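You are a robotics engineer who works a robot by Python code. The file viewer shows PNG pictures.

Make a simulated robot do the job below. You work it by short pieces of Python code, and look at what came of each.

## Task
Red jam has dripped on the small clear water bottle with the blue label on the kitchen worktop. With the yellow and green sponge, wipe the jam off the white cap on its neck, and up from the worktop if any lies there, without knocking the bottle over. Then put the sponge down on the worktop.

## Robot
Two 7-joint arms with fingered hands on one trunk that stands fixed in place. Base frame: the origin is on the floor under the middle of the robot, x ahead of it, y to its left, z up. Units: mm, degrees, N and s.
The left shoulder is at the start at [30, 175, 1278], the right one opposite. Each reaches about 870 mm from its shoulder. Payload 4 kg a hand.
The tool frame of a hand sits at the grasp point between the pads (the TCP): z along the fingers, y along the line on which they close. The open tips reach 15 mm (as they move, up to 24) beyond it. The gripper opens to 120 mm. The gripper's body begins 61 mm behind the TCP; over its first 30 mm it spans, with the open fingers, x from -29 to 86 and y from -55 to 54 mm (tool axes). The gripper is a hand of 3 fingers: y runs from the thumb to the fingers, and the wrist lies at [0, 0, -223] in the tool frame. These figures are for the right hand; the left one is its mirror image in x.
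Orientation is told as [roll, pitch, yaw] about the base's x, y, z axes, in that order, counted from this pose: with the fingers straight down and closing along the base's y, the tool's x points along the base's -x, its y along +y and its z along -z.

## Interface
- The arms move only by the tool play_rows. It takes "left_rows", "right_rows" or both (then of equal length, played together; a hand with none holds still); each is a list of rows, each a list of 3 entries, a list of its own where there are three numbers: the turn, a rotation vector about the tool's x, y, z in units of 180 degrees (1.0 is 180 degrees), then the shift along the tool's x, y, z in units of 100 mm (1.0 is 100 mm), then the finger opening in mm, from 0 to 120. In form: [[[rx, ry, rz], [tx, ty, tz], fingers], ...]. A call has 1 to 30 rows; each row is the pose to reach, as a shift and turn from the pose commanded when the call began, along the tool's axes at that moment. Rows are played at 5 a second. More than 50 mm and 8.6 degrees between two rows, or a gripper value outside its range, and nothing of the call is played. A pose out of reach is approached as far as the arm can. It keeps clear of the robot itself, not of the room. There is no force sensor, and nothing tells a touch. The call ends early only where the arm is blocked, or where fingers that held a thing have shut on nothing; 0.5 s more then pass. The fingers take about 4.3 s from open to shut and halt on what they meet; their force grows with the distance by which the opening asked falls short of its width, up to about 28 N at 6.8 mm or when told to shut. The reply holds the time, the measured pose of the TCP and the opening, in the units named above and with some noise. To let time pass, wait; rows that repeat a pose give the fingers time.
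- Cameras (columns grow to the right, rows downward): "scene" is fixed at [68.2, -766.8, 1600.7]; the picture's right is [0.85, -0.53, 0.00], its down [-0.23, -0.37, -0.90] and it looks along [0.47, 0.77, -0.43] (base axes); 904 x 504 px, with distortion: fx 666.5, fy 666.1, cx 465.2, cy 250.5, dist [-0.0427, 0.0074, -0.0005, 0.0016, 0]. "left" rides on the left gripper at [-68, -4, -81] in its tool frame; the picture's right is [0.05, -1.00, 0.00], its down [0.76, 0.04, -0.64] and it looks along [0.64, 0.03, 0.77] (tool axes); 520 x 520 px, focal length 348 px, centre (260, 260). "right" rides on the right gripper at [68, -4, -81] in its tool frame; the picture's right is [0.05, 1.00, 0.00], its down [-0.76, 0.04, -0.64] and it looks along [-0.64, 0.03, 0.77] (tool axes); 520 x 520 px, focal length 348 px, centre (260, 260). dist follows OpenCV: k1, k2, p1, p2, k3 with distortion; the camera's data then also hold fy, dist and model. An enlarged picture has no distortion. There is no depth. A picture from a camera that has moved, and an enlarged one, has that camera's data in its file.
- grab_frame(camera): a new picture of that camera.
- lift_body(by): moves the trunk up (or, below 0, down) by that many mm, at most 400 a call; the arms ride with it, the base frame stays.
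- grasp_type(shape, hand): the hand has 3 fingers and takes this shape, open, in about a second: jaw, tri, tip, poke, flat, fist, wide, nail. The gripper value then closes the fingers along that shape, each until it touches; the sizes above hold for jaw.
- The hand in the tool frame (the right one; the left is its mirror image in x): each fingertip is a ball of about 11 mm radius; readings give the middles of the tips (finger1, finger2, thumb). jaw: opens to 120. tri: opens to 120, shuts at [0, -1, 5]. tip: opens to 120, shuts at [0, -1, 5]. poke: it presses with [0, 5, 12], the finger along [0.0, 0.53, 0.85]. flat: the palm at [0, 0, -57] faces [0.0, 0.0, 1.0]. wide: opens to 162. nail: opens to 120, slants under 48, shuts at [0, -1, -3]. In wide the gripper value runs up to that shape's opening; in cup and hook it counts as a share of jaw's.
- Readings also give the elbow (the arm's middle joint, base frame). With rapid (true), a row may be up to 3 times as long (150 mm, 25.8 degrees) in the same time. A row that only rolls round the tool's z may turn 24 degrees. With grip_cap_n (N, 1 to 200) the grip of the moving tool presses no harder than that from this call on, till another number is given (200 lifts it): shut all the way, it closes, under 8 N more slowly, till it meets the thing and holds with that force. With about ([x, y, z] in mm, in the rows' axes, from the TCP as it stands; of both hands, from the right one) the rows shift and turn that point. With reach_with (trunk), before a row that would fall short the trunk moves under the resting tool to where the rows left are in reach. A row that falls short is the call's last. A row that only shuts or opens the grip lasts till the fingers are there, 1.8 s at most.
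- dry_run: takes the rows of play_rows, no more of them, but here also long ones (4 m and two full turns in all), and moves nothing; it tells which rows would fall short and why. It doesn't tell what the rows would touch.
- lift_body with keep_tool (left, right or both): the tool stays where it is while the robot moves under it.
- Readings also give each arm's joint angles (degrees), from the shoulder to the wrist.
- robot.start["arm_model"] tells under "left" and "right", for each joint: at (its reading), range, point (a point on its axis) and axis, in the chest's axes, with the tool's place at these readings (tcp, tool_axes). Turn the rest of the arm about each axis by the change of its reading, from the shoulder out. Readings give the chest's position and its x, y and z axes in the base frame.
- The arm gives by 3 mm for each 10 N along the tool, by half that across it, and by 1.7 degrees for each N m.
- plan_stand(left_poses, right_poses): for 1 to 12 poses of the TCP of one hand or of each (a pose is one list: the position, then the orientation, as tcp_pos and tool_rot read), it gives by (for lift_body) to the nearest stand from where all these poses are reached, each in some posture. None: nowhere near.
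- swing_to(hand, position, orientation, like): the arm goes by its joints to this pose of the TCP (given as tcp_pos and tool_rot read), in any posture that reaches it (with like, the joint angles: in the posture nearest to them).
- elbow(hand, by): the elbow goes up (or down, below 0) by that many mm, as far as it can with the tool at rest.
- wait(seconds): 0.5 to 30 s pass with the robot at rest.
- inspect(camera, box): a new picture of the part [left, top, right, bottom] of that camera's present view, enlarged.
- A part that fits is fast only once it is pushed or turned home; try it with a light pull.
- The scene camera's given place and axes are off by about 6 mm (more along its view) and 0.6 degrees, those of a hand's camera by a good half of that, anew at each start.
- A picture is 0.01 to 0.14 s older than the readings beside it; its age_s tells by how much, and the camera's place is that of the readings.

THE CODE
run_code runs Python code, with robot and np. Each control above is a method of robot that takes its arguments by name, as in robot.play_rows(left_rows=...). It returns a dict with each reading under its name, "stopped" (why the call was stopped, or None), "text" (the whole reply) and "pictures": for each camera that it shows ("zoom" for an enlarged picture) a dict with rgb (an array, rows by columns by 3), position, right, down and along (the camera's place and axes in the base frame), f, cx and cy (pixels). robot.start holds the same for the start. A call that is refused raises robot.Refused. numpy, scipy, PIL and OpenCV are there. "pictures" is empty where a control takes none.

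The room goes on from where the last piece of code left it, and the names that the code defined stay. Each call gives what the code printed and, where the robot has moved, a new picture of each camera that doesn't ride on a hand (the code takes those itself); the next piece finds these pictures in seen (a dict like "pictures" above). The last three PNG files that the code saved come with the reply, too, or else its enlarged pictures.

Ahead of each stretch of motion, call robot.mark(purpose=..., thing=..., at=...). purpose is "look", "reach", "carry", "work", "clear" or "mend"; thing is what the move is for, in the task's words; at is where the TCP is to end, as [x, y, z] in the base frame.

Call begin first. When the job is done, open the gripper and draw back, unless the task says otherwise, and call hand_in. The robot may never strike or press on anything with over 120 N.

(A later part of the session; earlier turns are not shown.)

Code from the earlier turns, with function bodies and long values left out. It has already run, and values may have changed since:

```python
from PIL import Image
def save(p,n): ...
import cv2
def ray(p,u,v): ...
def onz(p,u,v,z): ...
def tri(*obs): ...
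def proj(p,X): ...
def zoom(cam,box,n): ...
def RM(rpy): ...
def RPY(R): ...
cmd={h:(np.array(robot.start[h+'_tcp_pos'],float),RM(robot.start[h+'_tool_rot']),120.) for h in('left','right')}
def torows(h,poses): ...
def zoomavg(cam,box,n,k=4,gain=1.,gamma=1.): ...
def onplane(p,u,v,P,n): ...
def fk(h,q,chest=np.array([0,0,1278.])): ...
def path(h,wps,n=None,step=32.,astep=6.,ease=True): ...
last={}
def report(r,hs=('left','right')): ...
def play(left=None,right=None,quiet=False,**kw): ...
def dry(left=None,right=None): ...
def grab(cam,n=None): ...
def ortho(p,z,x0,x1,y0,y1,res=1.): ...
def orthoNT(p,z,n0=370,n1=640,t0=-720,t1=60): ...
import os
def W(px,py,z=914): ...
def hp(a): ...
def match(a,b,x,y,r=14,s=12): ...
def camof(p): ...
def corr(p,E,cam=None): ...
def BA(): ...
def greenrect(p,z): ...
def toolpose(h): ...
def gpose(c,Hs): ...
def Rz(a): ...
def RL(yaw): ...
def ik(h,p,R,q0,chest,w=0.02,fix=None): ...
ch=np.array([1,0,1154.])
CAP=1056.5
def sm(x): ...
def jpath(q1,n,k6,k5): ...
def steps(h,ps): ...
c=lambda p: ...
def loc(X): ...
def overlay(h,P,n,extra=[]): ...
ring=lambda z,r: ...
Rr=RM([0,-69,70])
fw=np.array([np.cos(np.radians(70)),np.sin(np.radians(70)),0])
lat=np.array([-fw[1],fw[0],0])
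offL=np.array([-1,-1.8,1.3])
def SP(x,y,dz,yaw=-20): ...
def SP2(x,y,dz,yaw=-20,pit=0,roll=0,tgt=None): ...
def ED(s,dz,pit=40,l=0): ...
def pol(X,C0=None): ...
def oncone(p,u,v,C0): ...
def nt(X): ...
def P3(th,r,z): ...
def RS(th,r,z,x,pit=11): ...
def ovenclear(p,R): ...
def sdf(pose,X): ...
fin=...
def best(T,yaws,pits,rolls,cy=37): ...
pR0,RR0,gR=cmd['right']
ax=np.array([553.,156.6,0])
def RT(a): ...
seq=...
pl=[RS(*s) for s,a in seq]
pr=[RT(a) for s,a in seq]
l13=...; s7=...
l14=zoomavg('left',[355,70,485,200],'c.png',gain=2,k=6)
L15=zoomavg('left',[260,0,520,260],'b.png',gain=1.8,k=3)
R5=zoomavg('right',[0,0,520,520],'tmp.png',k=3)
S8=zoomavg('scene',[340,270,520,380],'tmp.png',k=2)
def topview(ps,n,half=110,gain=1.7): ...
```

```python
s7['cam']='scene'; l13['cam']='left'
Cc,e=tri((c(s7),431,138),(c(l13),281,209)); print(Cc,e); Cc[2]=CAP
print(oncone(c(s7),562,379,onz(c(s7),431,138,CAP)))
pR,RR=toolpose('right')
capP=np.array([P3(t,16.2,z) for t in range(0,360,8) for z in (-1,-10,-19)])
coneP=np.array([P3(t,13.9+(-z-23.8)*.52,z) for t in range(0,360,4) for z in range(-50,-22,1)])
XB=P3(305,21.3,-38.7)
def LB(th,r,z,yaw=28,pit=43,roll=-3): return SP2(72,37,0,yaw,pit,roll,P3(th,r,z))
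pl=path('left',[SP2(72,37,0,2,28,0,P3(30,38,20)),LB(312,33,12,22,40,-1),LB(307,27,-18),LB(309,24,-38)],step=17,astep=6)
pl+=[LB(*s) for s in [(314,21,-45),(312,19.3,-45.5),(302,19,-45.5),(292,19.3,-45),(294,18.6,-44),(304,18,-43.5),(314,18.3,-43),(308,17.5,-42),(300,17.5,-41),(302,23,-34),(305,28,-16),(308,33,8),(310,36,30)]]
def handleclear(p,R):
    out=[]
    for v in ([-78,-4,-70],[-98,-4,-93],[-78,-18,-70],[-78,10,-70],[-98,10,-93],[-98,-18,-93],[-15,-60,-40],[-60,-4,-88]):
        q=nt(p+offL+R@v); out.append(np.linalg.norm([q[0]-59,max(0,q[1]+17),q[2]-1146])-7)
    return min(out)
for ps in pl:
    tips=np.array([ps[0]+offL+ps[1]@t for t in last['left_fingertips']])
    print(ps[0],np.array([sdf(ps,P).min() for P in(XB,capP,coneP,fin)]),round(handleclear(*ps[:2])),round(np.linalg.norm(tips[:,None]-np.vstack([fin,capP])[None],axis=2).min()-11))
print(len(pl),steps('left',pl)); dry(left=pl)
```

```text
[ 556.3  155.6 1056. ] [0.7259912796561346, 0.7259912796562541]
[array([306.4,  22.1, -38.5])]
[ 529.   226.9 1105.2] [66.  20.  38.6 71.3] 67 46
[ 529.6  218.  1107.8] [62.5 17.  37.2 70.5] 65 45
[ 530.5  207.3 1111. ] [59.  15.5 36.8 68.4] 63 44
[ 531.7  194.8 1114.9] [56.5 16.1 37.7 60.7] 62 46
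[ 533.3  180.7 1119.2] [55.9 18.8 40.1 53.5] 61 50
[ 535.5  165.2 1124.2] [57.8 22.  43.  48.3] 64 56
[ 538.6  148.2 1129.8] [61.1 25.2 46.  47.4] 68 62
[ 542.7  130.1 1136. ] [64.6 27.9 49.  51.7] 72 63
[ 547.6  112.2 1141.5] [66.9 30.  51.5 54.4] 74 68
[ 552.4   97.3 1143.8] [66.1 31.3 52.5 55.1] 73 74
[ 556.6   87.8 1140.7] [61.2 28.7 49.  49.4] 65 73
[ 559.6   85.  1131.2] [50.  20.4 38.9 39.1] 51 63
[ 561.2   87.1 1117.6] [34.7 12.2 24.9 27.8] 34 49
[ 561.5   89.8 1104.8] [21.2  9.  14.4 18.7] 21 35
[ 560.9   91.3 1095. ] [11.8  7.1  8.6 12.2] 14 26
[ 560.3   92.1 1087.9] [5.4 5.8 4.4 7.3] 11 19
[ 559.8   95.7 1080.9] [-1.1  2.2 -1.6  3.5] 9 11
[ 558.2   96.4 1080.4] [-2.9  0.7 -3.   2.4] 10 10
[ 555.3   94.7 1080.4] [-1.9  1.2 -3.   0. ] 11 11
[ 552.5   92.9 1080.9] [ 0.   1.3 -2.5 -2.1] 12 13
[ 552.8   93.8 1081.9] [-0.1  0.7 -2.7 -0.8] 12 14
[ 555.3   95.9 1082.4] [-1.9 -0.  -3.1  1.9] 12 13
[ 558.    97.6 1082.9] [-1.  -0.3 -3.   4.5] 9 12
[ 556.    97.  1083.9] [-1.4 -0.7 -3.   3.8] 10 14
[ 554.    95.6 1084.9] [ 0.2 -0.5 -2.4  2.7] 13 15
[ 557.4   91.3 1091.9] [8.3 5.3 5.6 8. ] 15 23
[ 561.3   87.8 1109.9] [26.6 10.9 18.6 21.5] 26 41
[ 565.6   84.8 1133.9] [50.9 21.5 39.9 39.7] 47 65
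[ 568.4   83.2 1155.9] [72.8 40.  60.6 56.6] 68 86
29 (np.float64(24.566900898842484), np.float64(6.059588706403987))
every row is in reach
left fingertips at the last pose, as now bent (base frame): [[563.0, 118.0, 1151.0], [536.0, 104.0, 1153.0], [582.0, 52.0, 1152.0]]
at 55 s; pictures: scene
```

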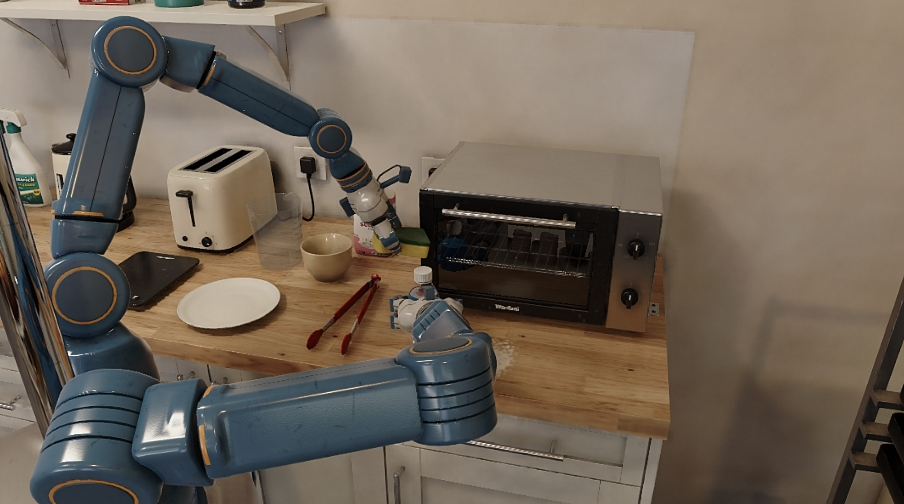

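```python
strokes=[(320,21,-44.5),(319,19.5,-45.5),(309,19,-45.5),(299,19.5,-45),(308,18.6,-44.5),(319,18.8,-44),(312,18,-43),(304,18,-42.5),(304,23,-34),(305,28,-16),(308,33,8),(310,36,28)]
res=[]
for yaw in (18,22,26):
  for pit in (38,41,44):
    for roll in (-3,-7):
        ps=[LB(*s,yaw,pit,roll) for s in strokes[:9]]
        tipc=min(np.linalg.norm(np.array([p[0]+offL+p[1]@t for t in last['left_fingertips']])[:,None]-np.vstack([fin,capP])[None],axis=2).min()-11 for p in ps)
        print(yaw,pit,roll,np.array([min(sdf(p,P).min() for p in ps) for P in(XB,capP,coneP,fin)]),round(min(handleclear(*p[:2]) for p in ps)),round(tipc))
k=(22,41,-7)
pl=path('left',[SP2(72,37,0,2,28,-2,P3(30,38,18)),LB(314,32,10,18,39,-5),LB(312,27,-18,*k),LB(316,24,-37,*k)],step=18,astep=6)
pl+=[LB(*s,*k) for s in strokes]
hc=min(handleclear(*p[:2]) for p in pl); print(len(pl),steps('left',pl),hc,min(sdf(p,capP).min() for p in pl[:-12]))
robot.mark(purpose='work',thing='jam speck below the white cap',at=(pl[-1][0]+offL).tolist())
if hc>15 and dry(left=pl):
    play(left=pl)
    m=zoomavg('scene',[425,212,485,257],'a.png',gain=5,k=4); s8=zoomavg('scene',[395,258,455,303],'b.png',gain=1.5,k=3); l15=zoomavg('left',[0,0,520,520],'c.png',gain=1.6,k=3)
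```

```text
18 38 -3 [-2.7 -1.8 -3.7 -6.4] 20 8
18 38 -7 [-3.  -3.8 -3.7 -4.9] 19 7
18 41 -3 [-2.8 -1.8 -3.6 -4.7] 14 9
18 41 -7 [-3.1 -3.6 -3.6 -2.5] 13 8
18 44 -3 [-2.9 -1.7 -3.4 -3.6] 10 9
18 44 -7 [-3.2 -3.4 -3.5 -1.1] 7 9
22 38 -3 [-2.7 -1.2 -3.5 -5.6] 19 9
22 38 -7 [-3.  -3.1 -3.6 -4.2] 17 8
22 41 -3 [-2.8 -1.2 -3.4 -3.2] 14 9
22 41 -7 [-3.1 -3.1 -3.6 -1.8] 11 8
22 44 -3 [-2.9 -1.1 -3.4 -1.9] 9 9
22 44 -7 [-3.2 -2.9 -3.4  0.5] 4 9
26 38 -3 [-2.7 -0.6 -3.4 -4.9] 18 9
26 38 -7 [-3.  -2.5 -3.5 -3.7] 15 8
26 41 -3 [-2.8 -0.7 -3.3 -2.4] 12 9
26 41 -7 [-3.1 -2.7 -3.4 -1.2] 8 9
26 44 -3 [-2.9 -0.6 -3.4 -0.2] 6 10
26 44 -7 [-3.1 -2.5 -3.4  1.3] 2 9
27 (np.float64(24.566900898842484), np.float64(6.019195713278798)) 10.677972230029813 2.8005791147241865
at 55 s; pictures: none, as the robot has not moved
```

```python
k=(23,40,-3)
strokes=[(317,21,-44),(316,19.5,-45),(309,19,-45),(302,19.5,-44.5),(309,18.6,-44),(316,18.8,-43.5),(311,18,-43),(305,18,-42.5),(304,23,-34),(305,28,-16),(308,33,8),(310,36,28)]
pl=path('left',[SP2(72,37,0,2,28,-1,P3(30,38,18)),LB(314,32,10,18,38,-2),LB(312,27,-18,*k),LB(315,24,-37,*k)],step=18,astep=6)
pl+=[LB(*s,*k) for s in strokes]
hc=min(handleclear(*p[:2]) for p in pl); print(len(pl),steps('left',pl),hc,min(sdf(p,capP).min() for p in pl[:-12]))
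robot.mark(purpose='work',thing='jam speck below the white cap',at=(pl[-1][0]+offL).tolist())
if hc>14 and dry(left=pl):
    play(left=pl)
    m=zoomavg('scene',[425,212,485,257],'a.png',gain=5,k=4); s8=zoomavg('scene',[395,258,455,303],'b.png',gain=1.5,k=3); l15=zoomavg('left',[0,0,520,520],'c.png',gain=1.6,k=3)
```

```text
27 (np.float64(24.566900898842484), np.float64(5.835083279619061)) 15.743195943352642 4.596917255377029
every row is in reach
left fingertips at the last pose, as now bent (base frame): [[559.0, 118.0, 1148.0], [531.0, 107.0, 1148.0], [573.0, 51.0, 1149.0]]
clock 61.1 stopped None chest [0.6, 0.0, 1154.3]
left [558.4, 82.8, 1153.5] [0.8, 3.0, 24.1] w 40.9 err [-2.6 -0.2  1.4] q [-16.1, 44.0, 0.9, 59.5, -18.3, 85.7, 134.3] elbow [278.8, 181.0, 1380.0] tips [[-14.7, 33.0, 5.8], [14.8, 34.1, 6.1], [0.2, -34.0, 4.0]]
right [552.0, 158.2, 982.4] [0.1, -69.0, 70.0] w 48.9 err [-1.   1.6  1.4] q [22.4, 75.3, 49.2, 96.4, -126.5, -2.2, -49.8] elbow [342.5, -289.5, 1177.5] tips [[14.4, 36.8, 4.9], [-14.5, 34.1, 4.3], [-0.2, -35.6, 2.6]]
at 61 s; pictures: scene, a.png, b.png, c.png
```

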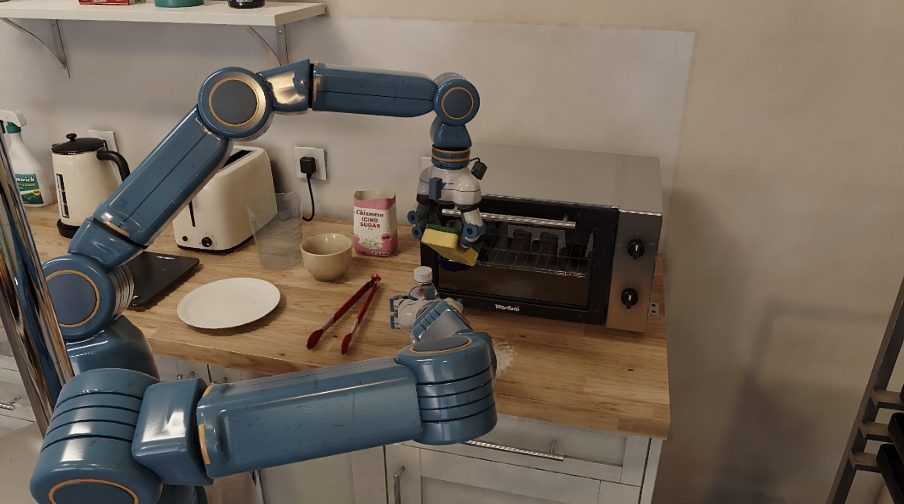

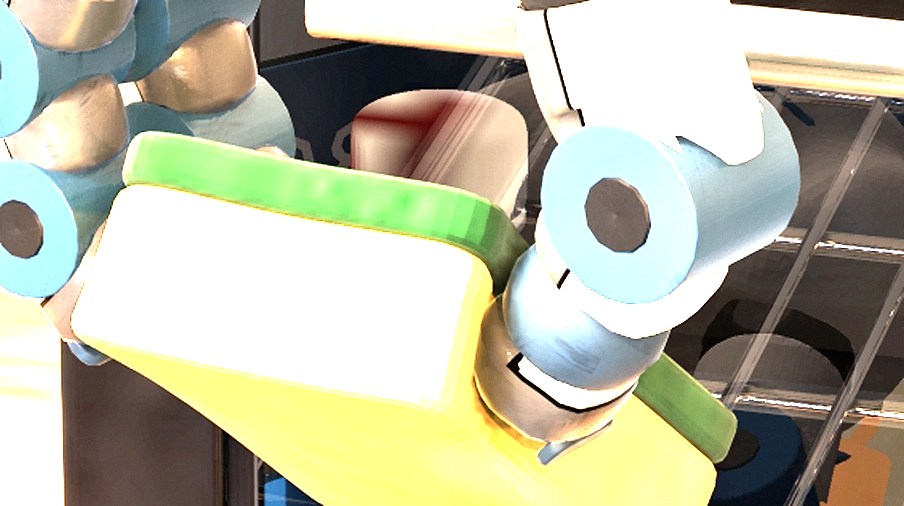

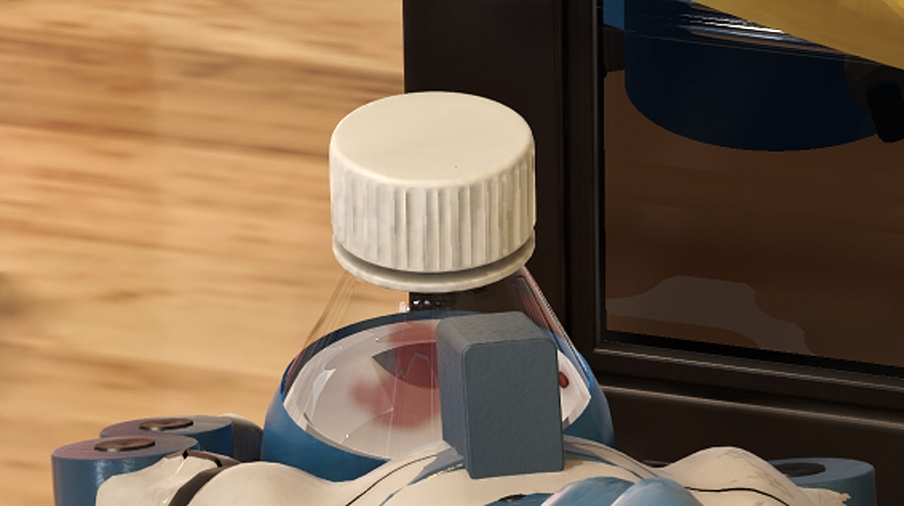

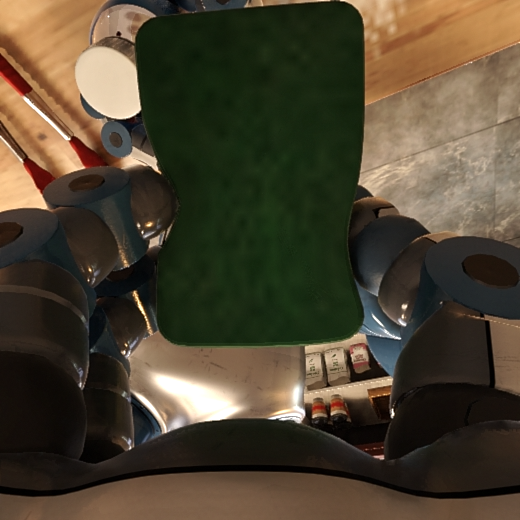

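```python
l16=zoomavg('left',[55,0,185,130],'a.png',gain=1.5,k=5); l16['cam']='left'
_=zoomavg('scene',[400,215,500,290],'b.png',gain=1.8,k=3)
_=zoomavg('right',[0,0,520,520],'c.png',gain=1.5,k=3)
```

```text
at 61 s; pictures: a.png, b.png, c.png
```

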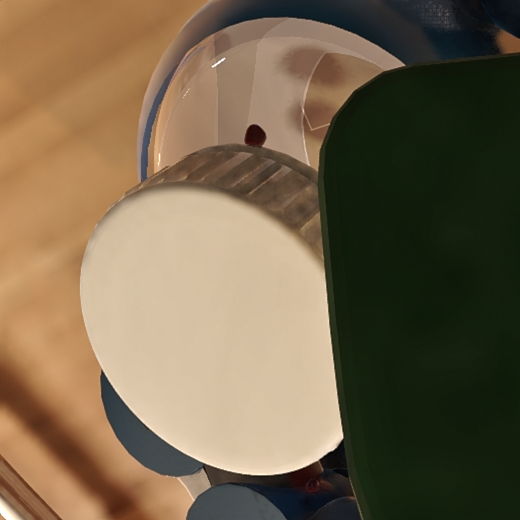

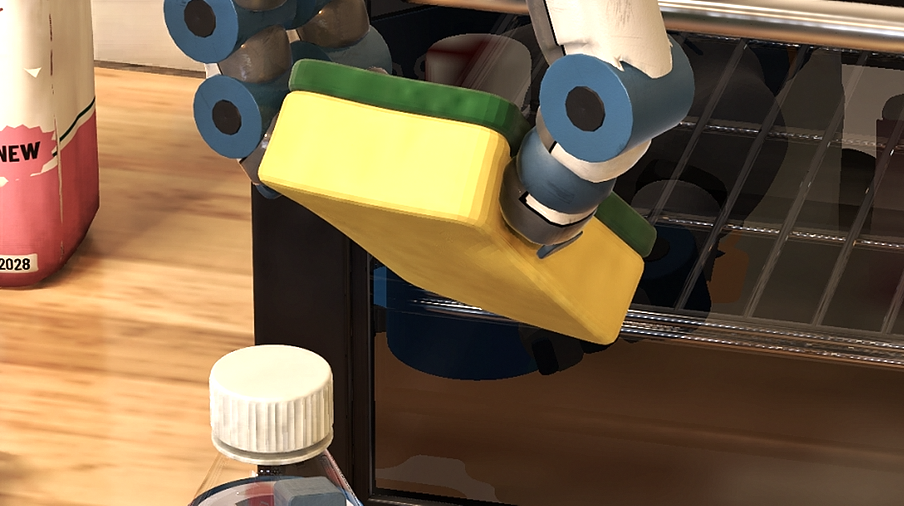

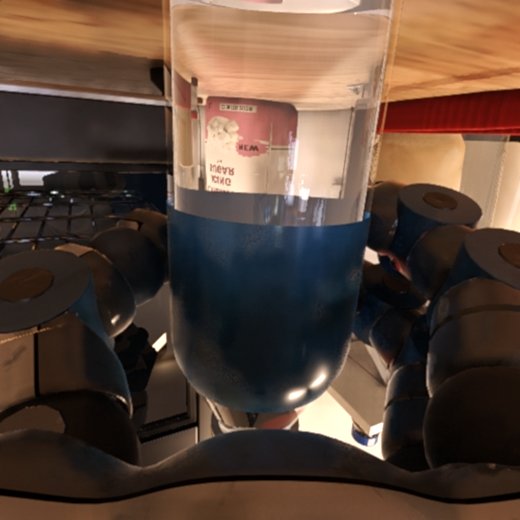

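```python
p0=cmd['right'][0].copy()
op=[(p0,Rr,84)]
sv=cmd['right']; cmd['right']=(p0,Rr,84.)
pr=path('right',[(p0-fw*45+[0,0,4],Rr,88),(p0-fw*110+[0,0,10],Rr,92),([490,-135,1000],RM([0,-69,62]),100)],step=26)
cmd['right']=sv
for p in pr: print(p[0],round((p[0]-p0)@lat,1))
robot.mark(purpose='clear',thing='small clear water bottle',at=[490,-135,1000])
if dry(right=op+pr):
    play(right=op+pr)
    s9=zoomavg('scene',[375,300,485,370],'a.png',gain=1.7,k=3); s10=zoomavg('scene',[385,258,465,353],'b.png',gain=1.6,k=3); R6=zoomavg('right',[130,60,390,320],'c.png',gain=1.5,k=3)
```

```text
[549.2 146.2 982. ] -0.1
[544.2 132.2 983.3] -0.1
[537.9 115.2 984.9] -0.0
[530.5  95.8 986.9] 0.3
[522.5  74.4 989. ] 0.5
[514.8  51.5 991.2] -0.1
[508.3  27.3 993. ] -2.2
[503.1   2.5 994.6] -5.8
[499.1 -22.3 996. ] -10.6
[496.2 -46.5 997.1] -16.1
[494.1 -69.4 997.9] -21.9
[492.5 -90.3 998.6] -27.7
[ 491.4 -108.7  999.2] -32.9
[ 490.6 -123.8  999.7] -37.3
[ 490. -135. 1000.] -40.6
every row is in reach
right fingertips at the last pose, as now bent (base frame): [[458.0, -118.0, 985.0], [465.0, -110.0, 1013.0], [523.0, -149.0, 1000.0]]
clock 65.8 stopped None chest [0.7, -0.1, 1153.9]
left [558.8, 82.7, 1152.4] [0.8, 3.0, 24.1] w 40.9 err [-2.2 -0.3  0.3] q [-16.1, 44.1, 0.9, 59.5, -18.3, 85.7, 134.3] elbow [278.8, 181.3, 1376.9] tips [[-14.7, 33.0, 5.8], [14.8, 34.1, 6.1], [0.2, -34.0, 4.0]]
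right [488.7, -135.5, 998.2] [-0.3, -69.1, 62.2] w 100.4 err [-1.3 -0.5 -1.8] q [59.7, 48.1, 44.9, 117.2, -130.5, -26.6, -51.2] elbow [186.3, -445.2, 1269.9] tips [[15.8, 60.5, 4.7], [-15.0, 60.3, 4.4], [-0.4, -61.7, 2.3]]
at 66 s; pictures: scene, a.png, b.png, c.png
```

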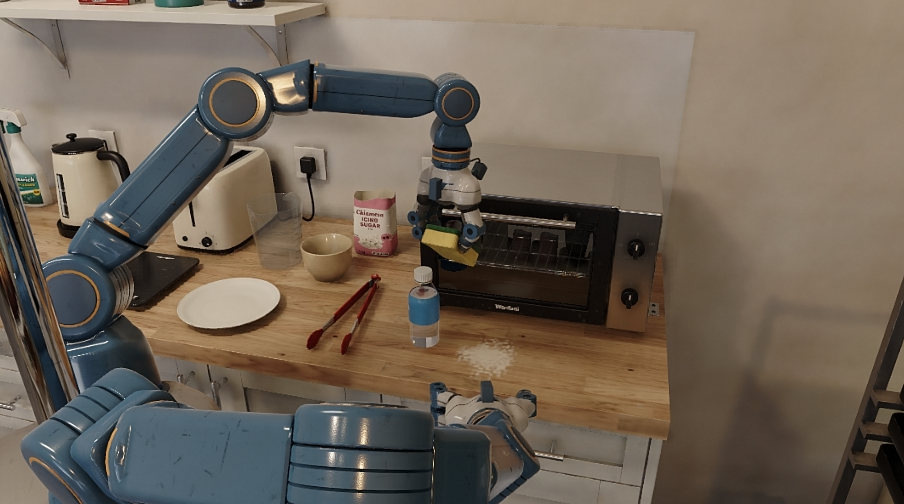

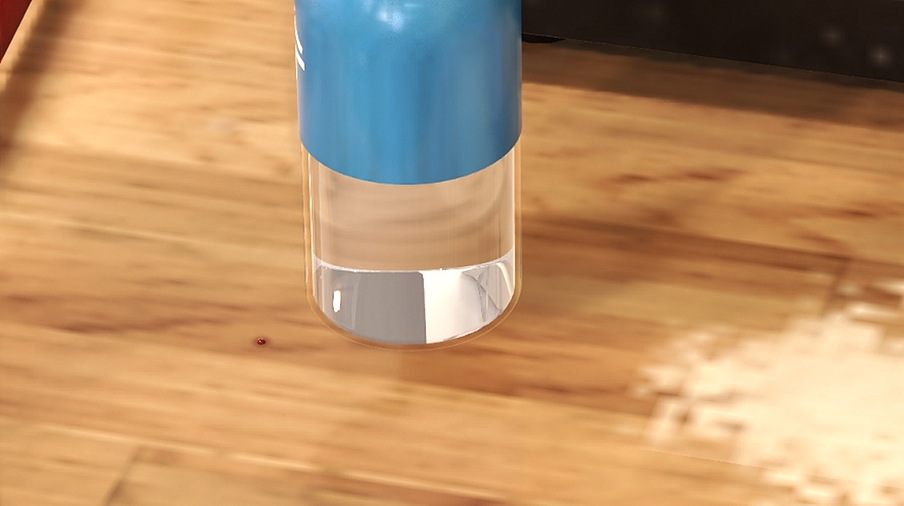

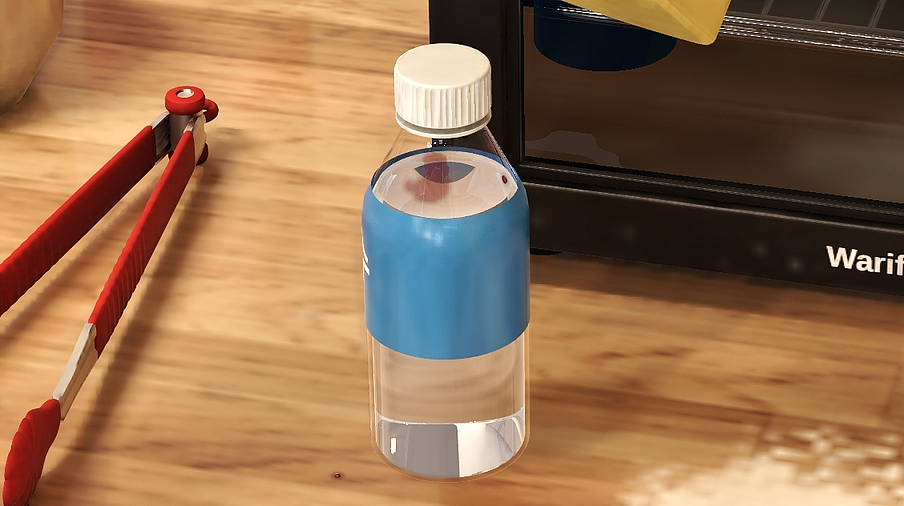

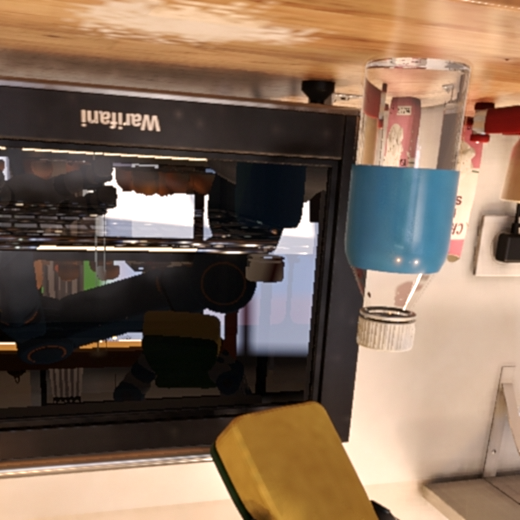

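```python
s9['cam']='scene'
for z in (907.3,912.5): print(z,onz(c(s9),261,341,z+1),pol(onz(c(s9),261,341,z+1)),'foot',onz(c(s9),413,291,z))
R7=zoomavg('right',[320,40,440,160],'a.png',gain=1.5,k=4); R7['cam']='right'
l17=zoomavg('left',[0,0,200,200],'b.png',gain=1.6,k=4); l17['cam']='left'
s11=zoomavg('scene',[345,295,535,395],'c.png',gain=1.6,k=4); s11['cam']='scene'
```

```text
907.3 [513.1 156.  908.3] [ 179.4   43.2 -148.2] foot [557.9 157.6 907.3]
912.5 [509.7 149.1 913.5] [ 188.   47. -143.] foot [554.2 150.6 912.5]
at 66 s; pictures: a.png, b.png, c.png
```

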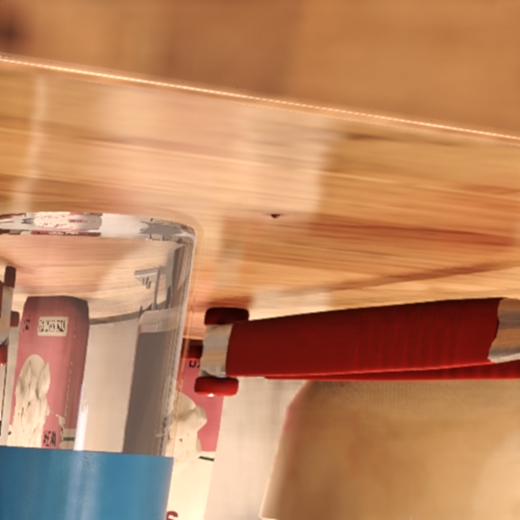

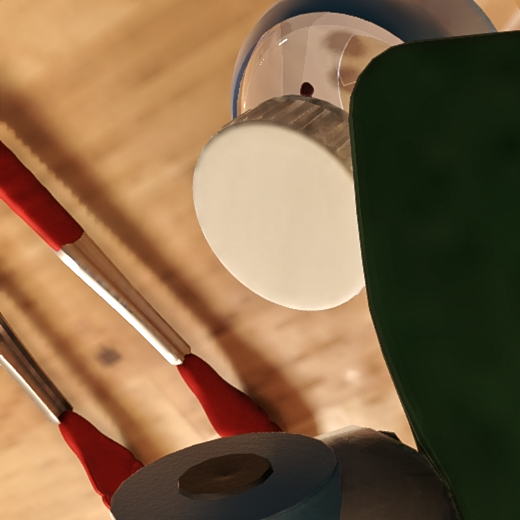

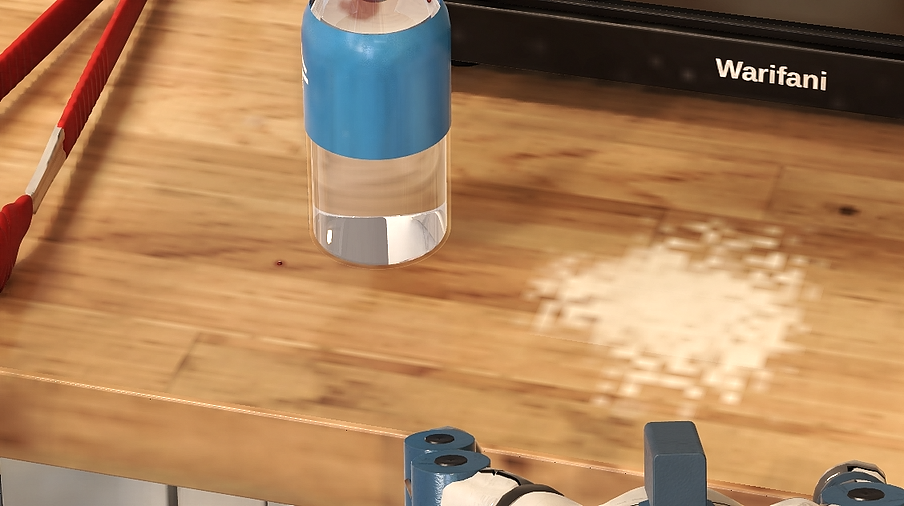

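```python
Xs,e=tri((c(s9),261,341),(c(R7),275,215)); print('speck',Xs,e)
Cn,e=tri((c(s10|{'cam':'scene'}),443,68),(c(l17),291,216)); print('cap',Cn,e)
Xs=np.array([511.2,154.2,910.5])
botP=np.array([P3(t,27.5 if z<-48 else max(16.2,13.9+(-z-23.8)*.52),z) for t in range(0,360,6) for z in range(-145,1,5)])
T0=np.array([402,178,0.]);T1=np.array([563,385,0.])
tongP=np.array([T0+(T1-T0)*u+[4,-3,z] for u in np.linspace(0,1,40) for z in (915,930,945 if u<.25 else 936)])
def handpts(p,R): return np.array([p+offL+R@v for v in [[-15,33,6],[15,34,6],[0,-34,4],[-15,40,-20],[15,40,-20],[-16,48,-39],[16,48,-39],[0,-47,-38],[0,-40,-18],[-15,40,-70],[15,40,-70],[-82,-4,-85]]])
def clr(ps,P): return min(min(sdf(p,P).min() for p in ps),min(np.linalg.norm(handpts(p[0],p[1])[:,None]-P[None],axis=2).min()-14 for p in ps))
def WS(s,dz,yaw,pit,y): return SP2(72,y,dz,yaw,pit,0,Xs+Rz(yaw)@[s,0,0])
for yaw,y in ((-90,27),(-75,27),(-60,27),(-45,27),(0,10),(45,-19),(65,-19),(85,-19)):
    for pit in (14,22,28):
        ps=[WS(s,-4,yaw,pit,y) for s in (9,0,-10,-18)]
        print(yaw,pit,'bottle',round(clr(ps,botP),1),'tongs',round(clr(ps,tongP),1))
```

```text
speck [508.  147.5 914.3] [1.0487551046153107, 1.0487551046153836]
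cap [ 555.6  155.9 1056.3] [2.018652150414582, 2.018652150414634]
-90 14 bottle 7.3 tongs -6.2
-90 22 bottle 7.3 tongs -2.5
-90 28 bottle -1.1 tongs 1.6
-75 14 bottle 6.2 tongs -10.6
-75 22 bottle 6.2 tongs -7.2
-75 28 bottle 6.2 tongs -1.3
-60 14 bottle 3.8 tongs -14.3
-60 22 bottle 2.8 tongs -6.7
-60 28 bottle 2.3 tongs 0.3
-45 14 bottle 2.0 tongs -14.2
-45 22 bottle 0.0 tongs -4.3
-45 28 bottle -1.5 tongs 3.9
0 14 bottle 0.8 tongs -5.2
0 22 bottle -2.9 tongs -0.6
0 28 bottle -4.1 tongs 6.9
45 14 bottle 1.5 tongs 22.4
45 22 bottle -0.7 tongs 22.2
45 28 bottle -2.2 tongs 24.3
65 14 bottle 4.1 tongs 38.6
65 22 bottle 3.2 tongs 37.8
65 28 bottle 2.7 tongs 37.1
85 14 bottle 7.0 tongs 42.1
85 22 bottle 7.0 tongs 39.9
85 28 bottle 7.0 tongs 38.4
at 66 s; pictures: none, as the robot has not moved
```

```python
Xs=np.array([510.5,152.5,911.5])
for yaw,pit in ((85,24),(75,24),(75,18),(65,16)):
    W_=lambda s,dz:WS(s,dz,yaw,pit,-19.5)
    a=W_(6,135); b=W_(11,45)
    pl=path('left',[(a[0]+[-10,0,0],Rz(-14)@a[1],45),(b[0]+[-4,0,0],b[1],45),W_(12,6)],step=24,astep=6.5)
    n0=len(pl)
    pl+=[W_(s,dz) for s,dz in [(12,-1),(10,-6),(6,-7),(1,-7),(-4,-7),(-9,-7),(-14,-7),(-19,-6),(-22,2),(-25,20),(-28,45),(-30,65)]]
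    print(yaw,pit,len(pl),steps('left',pl),'bottle',round(clr(pl[:n0],botP),1),round(clr(pl[n0:],botP),1),'tongs',round(clr(pl,tongP),1))
    dry(left=pl[-30:])
```

```text
85 24 29 (np.float64(25.17935662402834), np.float64(6.189008663752662)) bottle 8.1 8.1 tongs 37.8
every row is in reach
left fingertips at the last pose, as now bent (base frame): [[451.0, 89.0, 1031.0], [447.0, 61.0, 1023.0], [516.0, 69.0, 1025.0]]
75 24 27 (np.float64(25.179356624028344), np.float64(6.133379382987652)) bottle 6.2 6.2 tongs 36.6
every row is in reach
left fingertips at the last pose, as now bent (base frame): [[441.0, 100.0, 1031.0], [432.0, 73.0, 1023.0], [502.0, 69.0, 1025.0]]
75 18 27 (np.float64(25.179356624028344), np.float64(6.421626470801845)) bottle 6.2 6.2 tongs 37.5
every row is in reach
left fingertips at the last pose, as now bent (base frame): [[440.0, 95.0, 1027.0], [431.0, 68.0, 1016.0], [500.0, 64.0, 1019.0]]
65 16 26 (np.float64(25.17935662402834), np.float64(6.185386156438891)) bottle 3.9 3.8 tongs 37.6
every row is in reach
left fingertips at the last pose, as now bent (base frame): [[430.0, 107.0, 1025.0], [417.0, 82.0, 1014.0], [484.0, 66.0, 1017.0]]
at 66 s; pictures: scene
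```

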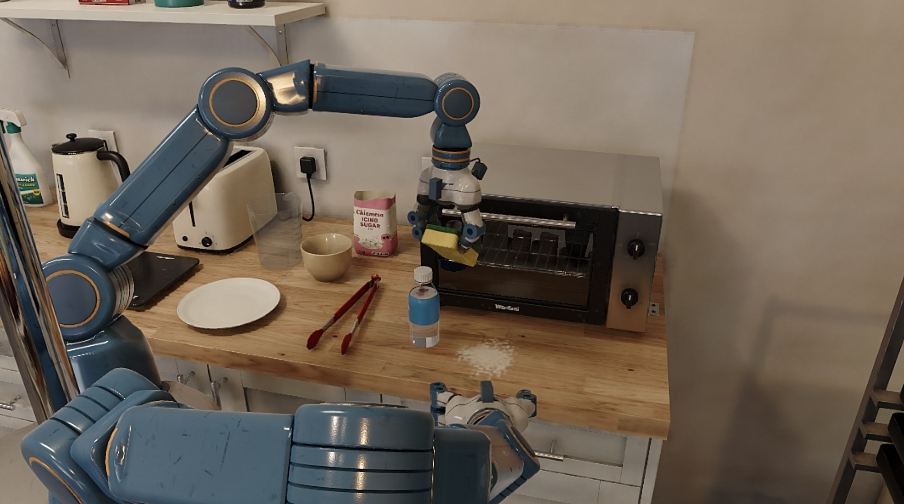

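```python
yaw,pit=81,23
W_=lambda s,dz:WS(s,dz,yaw,pit,-19.5)
a=W_(6,135); b=W_(11,45)
pl=path('left',[(a[0]+[-12,0,0],Rz(-14)@a[1],45),(b[0]+[-5,0,0],b[1],45),W_(12,6)],step=24,astep=6.5)
pl+=[W_(s,dz) for s,dz in [(12,-1),(10,-6),(6,-7),(1,-7),(-4,-7),(-9,-7),(-14,-7),(-19,-6),(-22,2),(-26,20),(-31,45),(-36,68)]]
q,e=ik('left',pl[-8][0],pl[-8][1],np.array(last['left_joint angles']),ch); print(q,e,fk('left',q,ch)[2][3],len(pl),clr(pl,botP))
robot.mark(purpose='work',thing='jam on the worktop',at=(pl[-1][0]+offL).tolist())
if fk('left',q,ch)[2][3][2]>1150 and dry(left=pl):
    play(left=pl)
    s12=zoomavg('scene',[365,300,475,380],'a.png',gain=1.7,k=3); R8=zoomavg('right',[320,40,480,200],'b.png',gain=1.5,k=4); l18=zoomavg('left',[0,0,520,520],'c.png',gain=1.6,k=3)
```

```text
[-52.3  62.8 -54.7  97.9  18.7  47.5 171. ] 0.020403487376593185 [ 240.6   10.8 1356.6] 28 7.491086738576335
every row is in reach
left fingertips at the last pose, as now bent (base frame): [[446.0, 87.0, 1033.0], [440.0, 58.0, 1025.0], [509.0, 62.0, 1027.0]]
clock 71.8 stopped None chest [0.6, -0.1, 1154.0]
left [476.9, 65.0, 1034.9] [3.5, -14.0, 80.0] w 40.9 err [-1.  -2.   3.2] q [-65.2, 67.6, -72.3, 94.3, 31.6, 63.8, 162.7] elbow [194.4, -35.4, 1352.7] tips [[-14.7, 33.0, 5.8], [14.8, 34.1, 6.1], [0.2, -34.0, 4.0]]
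right [488.7, -135.0, 998.1] [-0.5, -69.2, 62.4] w 100.4 err [-1.3 -0.  -1.9] q [59.7, 48.1, 44.9, 117.1, -130.5, -26.6, -51.2] elbow [185.0, -447.5, 1272.1] tips [[15.8, 60.5, 4.7], [-15.0, 60.3, 4.4], [-0.4, -61.7, 2.3]]
at 72 s; pictures: scene, a.png, b.png, c.png
```

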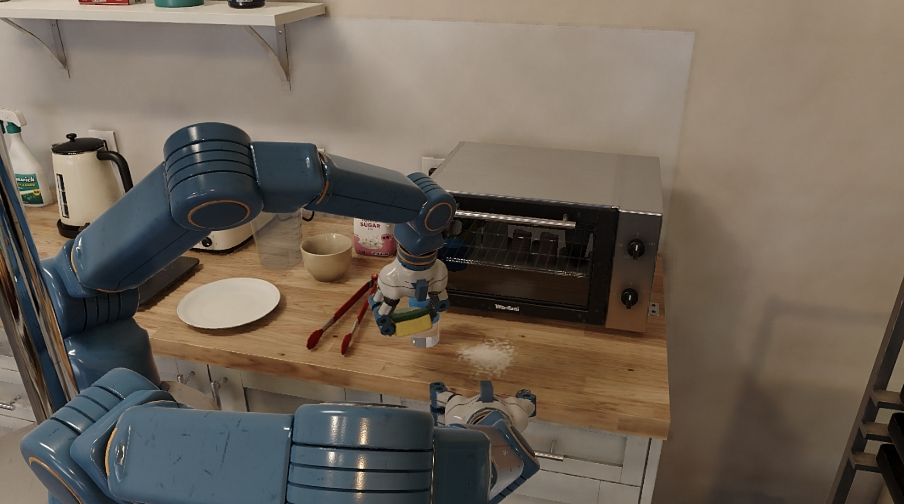

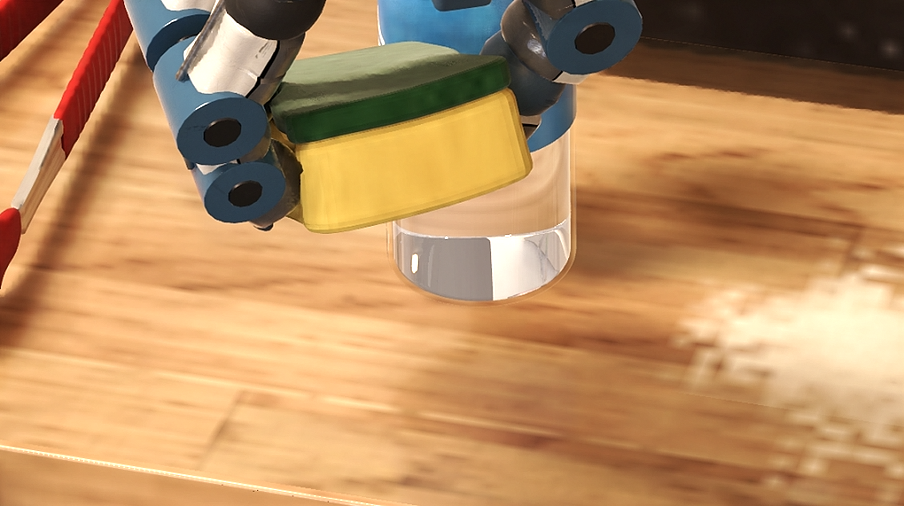

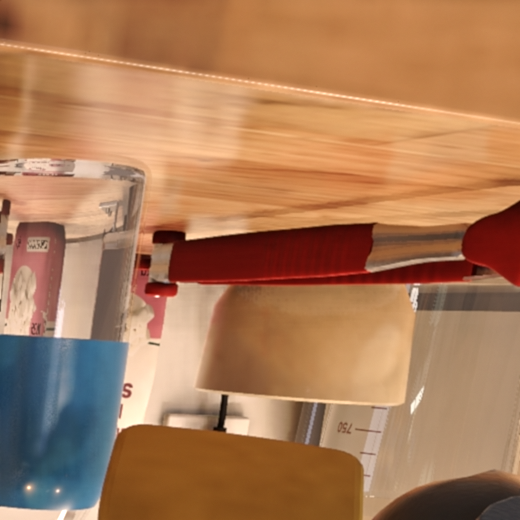

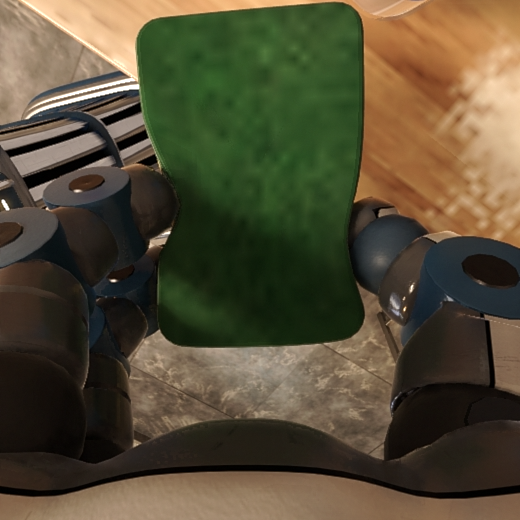

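```python
dest=np.array([712,-58,912.])
def PD(dz,yaw=-20,pit=-2.5): return SP2(25,4,dz,yaw,pit,0,dest)
mid=SP2(25,4,0,12,4,0,[655,40,1030])
pl=path('left',[SP2(25,4,0,52,15,0,[550,42,1035]),mid],step=24,astep=6.3)
print(len(pl),steps('left',pl),'bottle',clr(pl,botP),'handle',min(handleclear(*p[:2]) for p in pl),[round(nt(p[0]+p[1]@[-28,60,-45])[0]) for p in pl],PD(0)[0])
print(proj(c(l17),P3(69,35,-145)),proj(c(l17),P3(69,45,-145)))
robot.mark(purpose='carry',thing='yellow and green sponge',at=(PD(0)[0]+offL).tolist())
if clr(pl,botP)>18 and min(handleclear(*p[:2]) for p in pl)>25 and dry(left=pl):
    play(left=pl)
    l19=zoomavg('left',[0,0,520,520],'a.png',gain=1.6,k=3); l20=zoomavg('left',[0,0,200,200],'b.png',gain=1.8,k=3)
    s13=zoomavg('scene',[375,215,495,360],'c.png',gain=2.2,k=3)
```

```text
15 (np.float64(14.906664493086081), np.float64(6.054222777177596)) bottle 21.460814159203633 handle 58.38932096766844 [-136, -132, -127, -120, -113, -104, -93, -81, -67, -54, -40, -28, -16, -7, -1] [687.1 -51.  934.8]
[351.4 -44.9] [318.1 -76.4]
every row is in reach
left fingertips at the last pose, as now bent (base frame): [[640.0, 67.0, 1062.0], [615.0, 63.0, 1045.0], [642.0, -1.0, 1051.0]]
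clock 75.2 stopped None chest [0.6, -0.2, 1154.0]
left [631.3, 32.2, 1055.4] [3.8, -33.1, 11.1] w 40.9 err [-2.9 -0.9 -0.2] q [-55.1, 62.9, -57.2, 83.6, 16.8, 30.8, 111.9] elbow [229.3, 3.2, 1360.8] tips [[-14.7, 33.0, 5.8], [14.8, 34.1, 6.1], [0.2, -34.0, 4.0]]
right [488.6, -135.1, 998.1] [-0.5, -69.2, 62.4] w 100.4 err [-1.4 -0.1 -1.9] q [59.7, 48.1, 44.9, 117.1, -130.5, -26.5, -51.2] elbow [189.4, -446.5, 1270.0] tips [[15.8, 60.5, 4.7], [-15.0, 60.3, 4.4], [-0.4, -61.7, 2.3]]
at 75 s; pictures: scene, a.png, b.png, c.png
```

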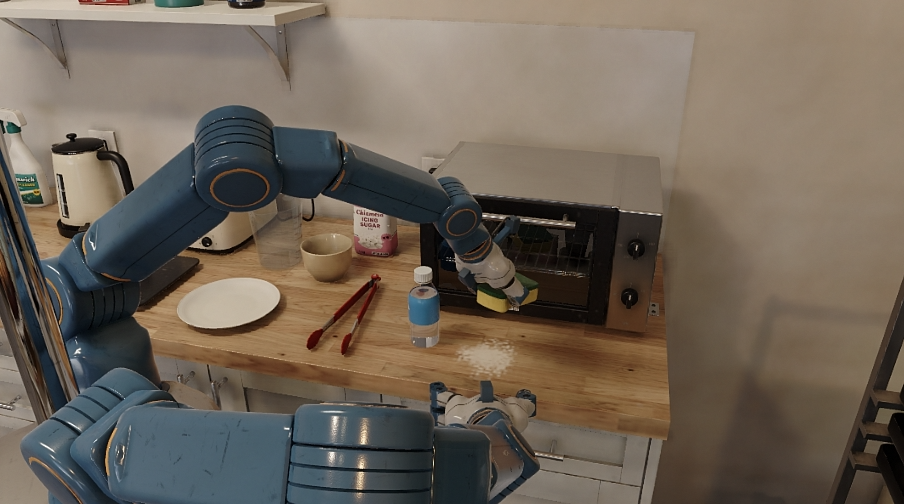

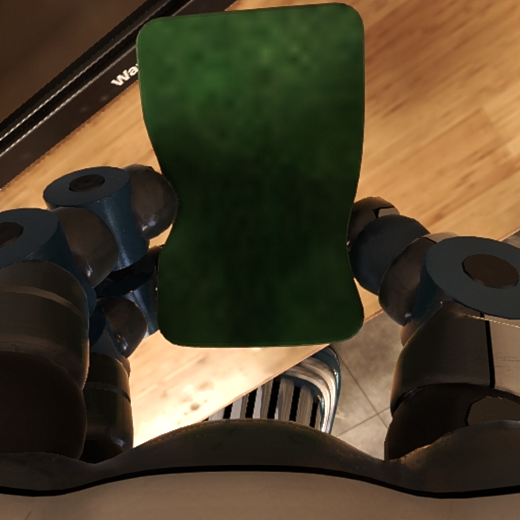

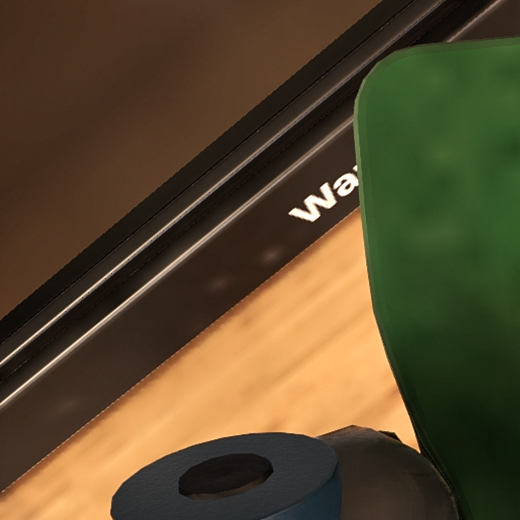

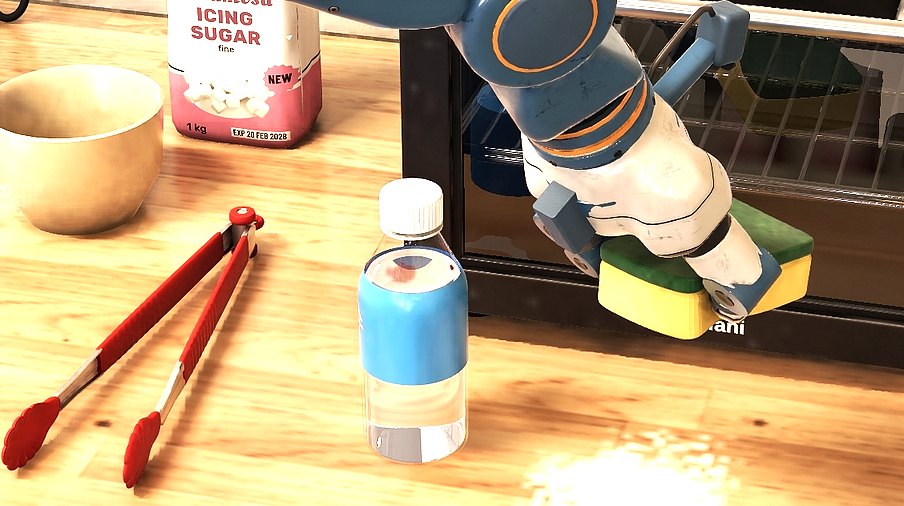

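```python
pl=path('left',[PD(45,-16,-2),PD(6)],step=18,astep=5.5)+[PD(2),PD(-0.5)]
print(len(pl),steps('left',pl),min(handleclear(*p[:2]) for p in pl))
robot.mark(purpose='carry',thing='yellow and green sponge',at=(PD(0)[0]+offL).tolist())
if dry(left=pl):
    play(left=pl)
    _=zoomavg('scene',[500,320,620,400],'a.png',gain=1.7,k=2); _=zoomavg('right',[0,0,260,260],'b.png',gain=1.5,k=2); _=grab('left','c.png')
```

```text
14 (np.float64(18.024217063047825), np.float64(4.282394591732575)) 60.60950619468552
every row is in reach
left fingertips at the last pose, as now bent (base frame): [[709.0, -26.0, 943.0], [689.0, -17.0, 923.0], [677.0, -85.0, 930.0]]
clock 78.3 stopped None chest [0.5, 0.0, 1154.1]
left [685.5, -50.9, 934.4] [3.9, -39.3, -21.1] w 40.9 err [-1.6  0.1  0.1] q [-33.2, 69.2, -27.2, 74.5, 12.0, 7.2, 82.0] elbow [305.7, 51.6, 1291.5] tips [[-14.7, 33.0, 5.8], [14.8, 34.1, 6.1], [0.2, -34.0, 4.0]]
right [488.6, -135.0, 998.2] [-0.5, -69.2, 62.4] w 100.4 err [-1.4 -0.  -1.8] q [59.7, 48.1, 44.9, 117.1, -130.5, -26.6, -51.2] elbow [189.4, -446.5, 1270.0] tips [[15.8, 60.5, 4.7], [-15.0, 60.3, 4.4], [-0.4, -61.7, 2.3]]
at 78 s; pictures: scene, a.png, b.png, c.png
```

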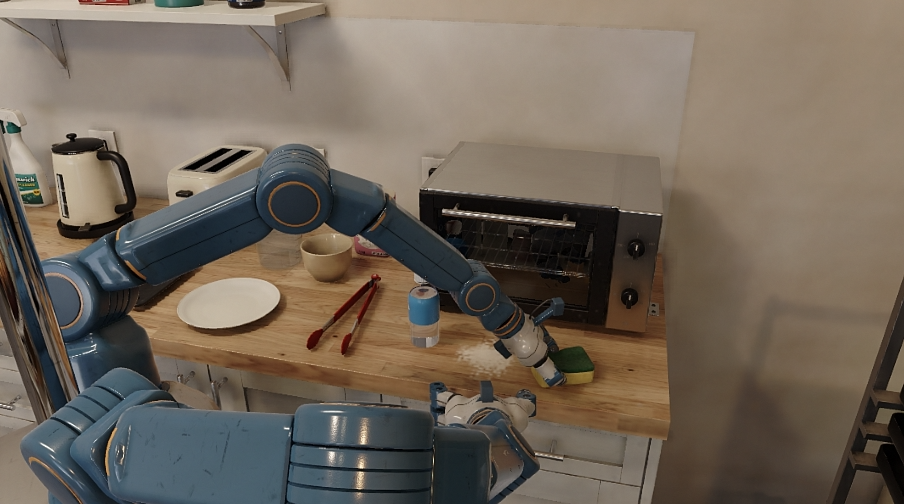

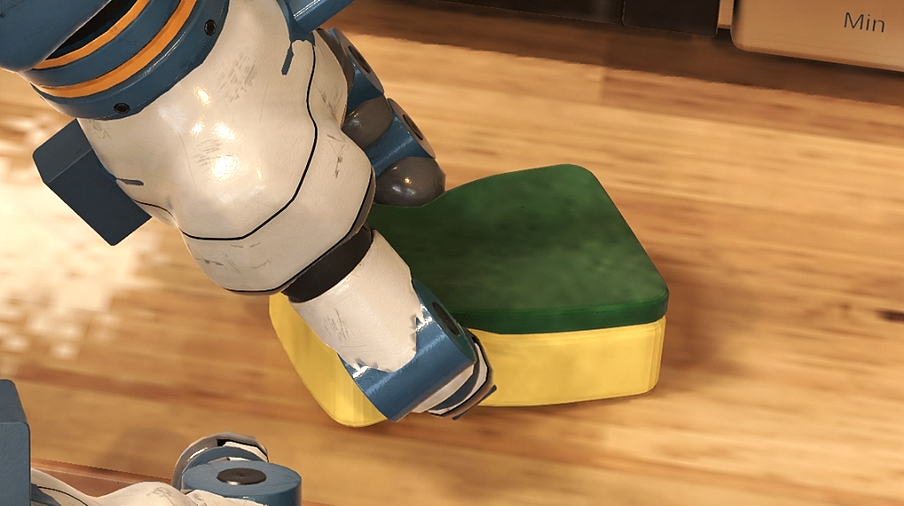

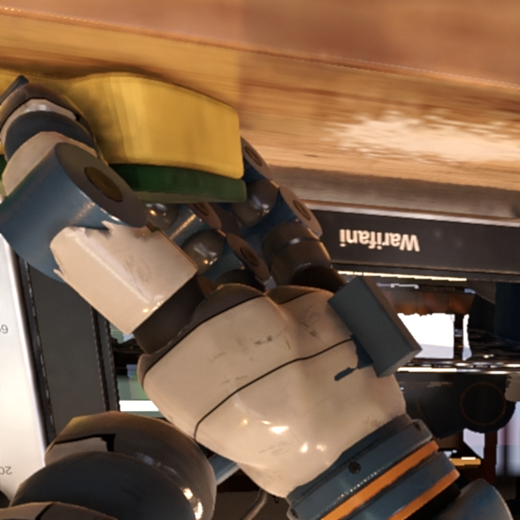

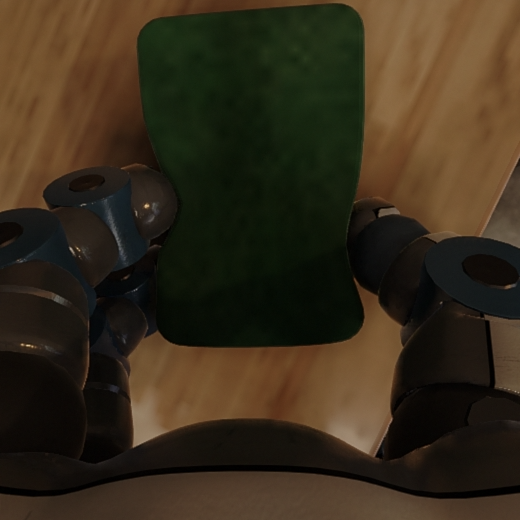

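```python
p0,Rl,_=cmd['left']; sv=cmd['left']; cmd['left']=(p0,Rl,86.)
pl=path('left',[(p0+[-12,4,50],Rl,92),([610,-35,1170],Rl,100)],step=28)
cmd['left']=sv
pl=[(p0,Rl,86)]+pl
robot.mark(purpose='clear',thing='yellow and green sponge',at=[610,-35,1170])
if dry(left=pl):
    play(left=pl)
    _=zoomavg('scene',[395,258,455,303],'a.png',gain=1.5,k=3); _=zoomavg('scene',[365,295,515,385],'b.png',gain=1.6,k=3); _=zoomavg('left',[0,0,520,520],'c.png',gain=1.5,k=2)
```

```text
every row is in reach
left fingertips at the last pose, as now bent (base frame): [[632.0, -10.0, 1178.0], [612.0, -1.0, 1159.0], [600.0, -69.0, 1166.0]]
clock 81.9 stopped None chest [0.5, 0.0, 1154.0]
left [608.3, -33.6, 1171.6] [3.7, -39.4, -21.0] w 100.7 err [-1.7  1.4  1.6] q [-55.0, 41.3, -42.6, 88.1, 8.4, 26.6, 85.2] elbow [188.7, 81.5, 1436.9] tips [[-15.7, 60.1, 5.1], [15.8, 59.7, 4.6], [-0.2, -62.7, 3.6]]
right [488.6, -135.0, 998.2] [-0.5, -69.2, 62.4] w 100.4 err [-1.4 -0.  -1.8] q [59.7, 48.1, 44.9, 117.1, -130.5, -26.6, -51.2] elbow [189.4, -446.5, 1270.0] tips [[15.8, 60.5, 4.7], [-15.0, 60.3, 4.4], [-0.4, -61.7, 2.3]]
at 82 s; pictures: scene, a.png, b.png, c.png
```

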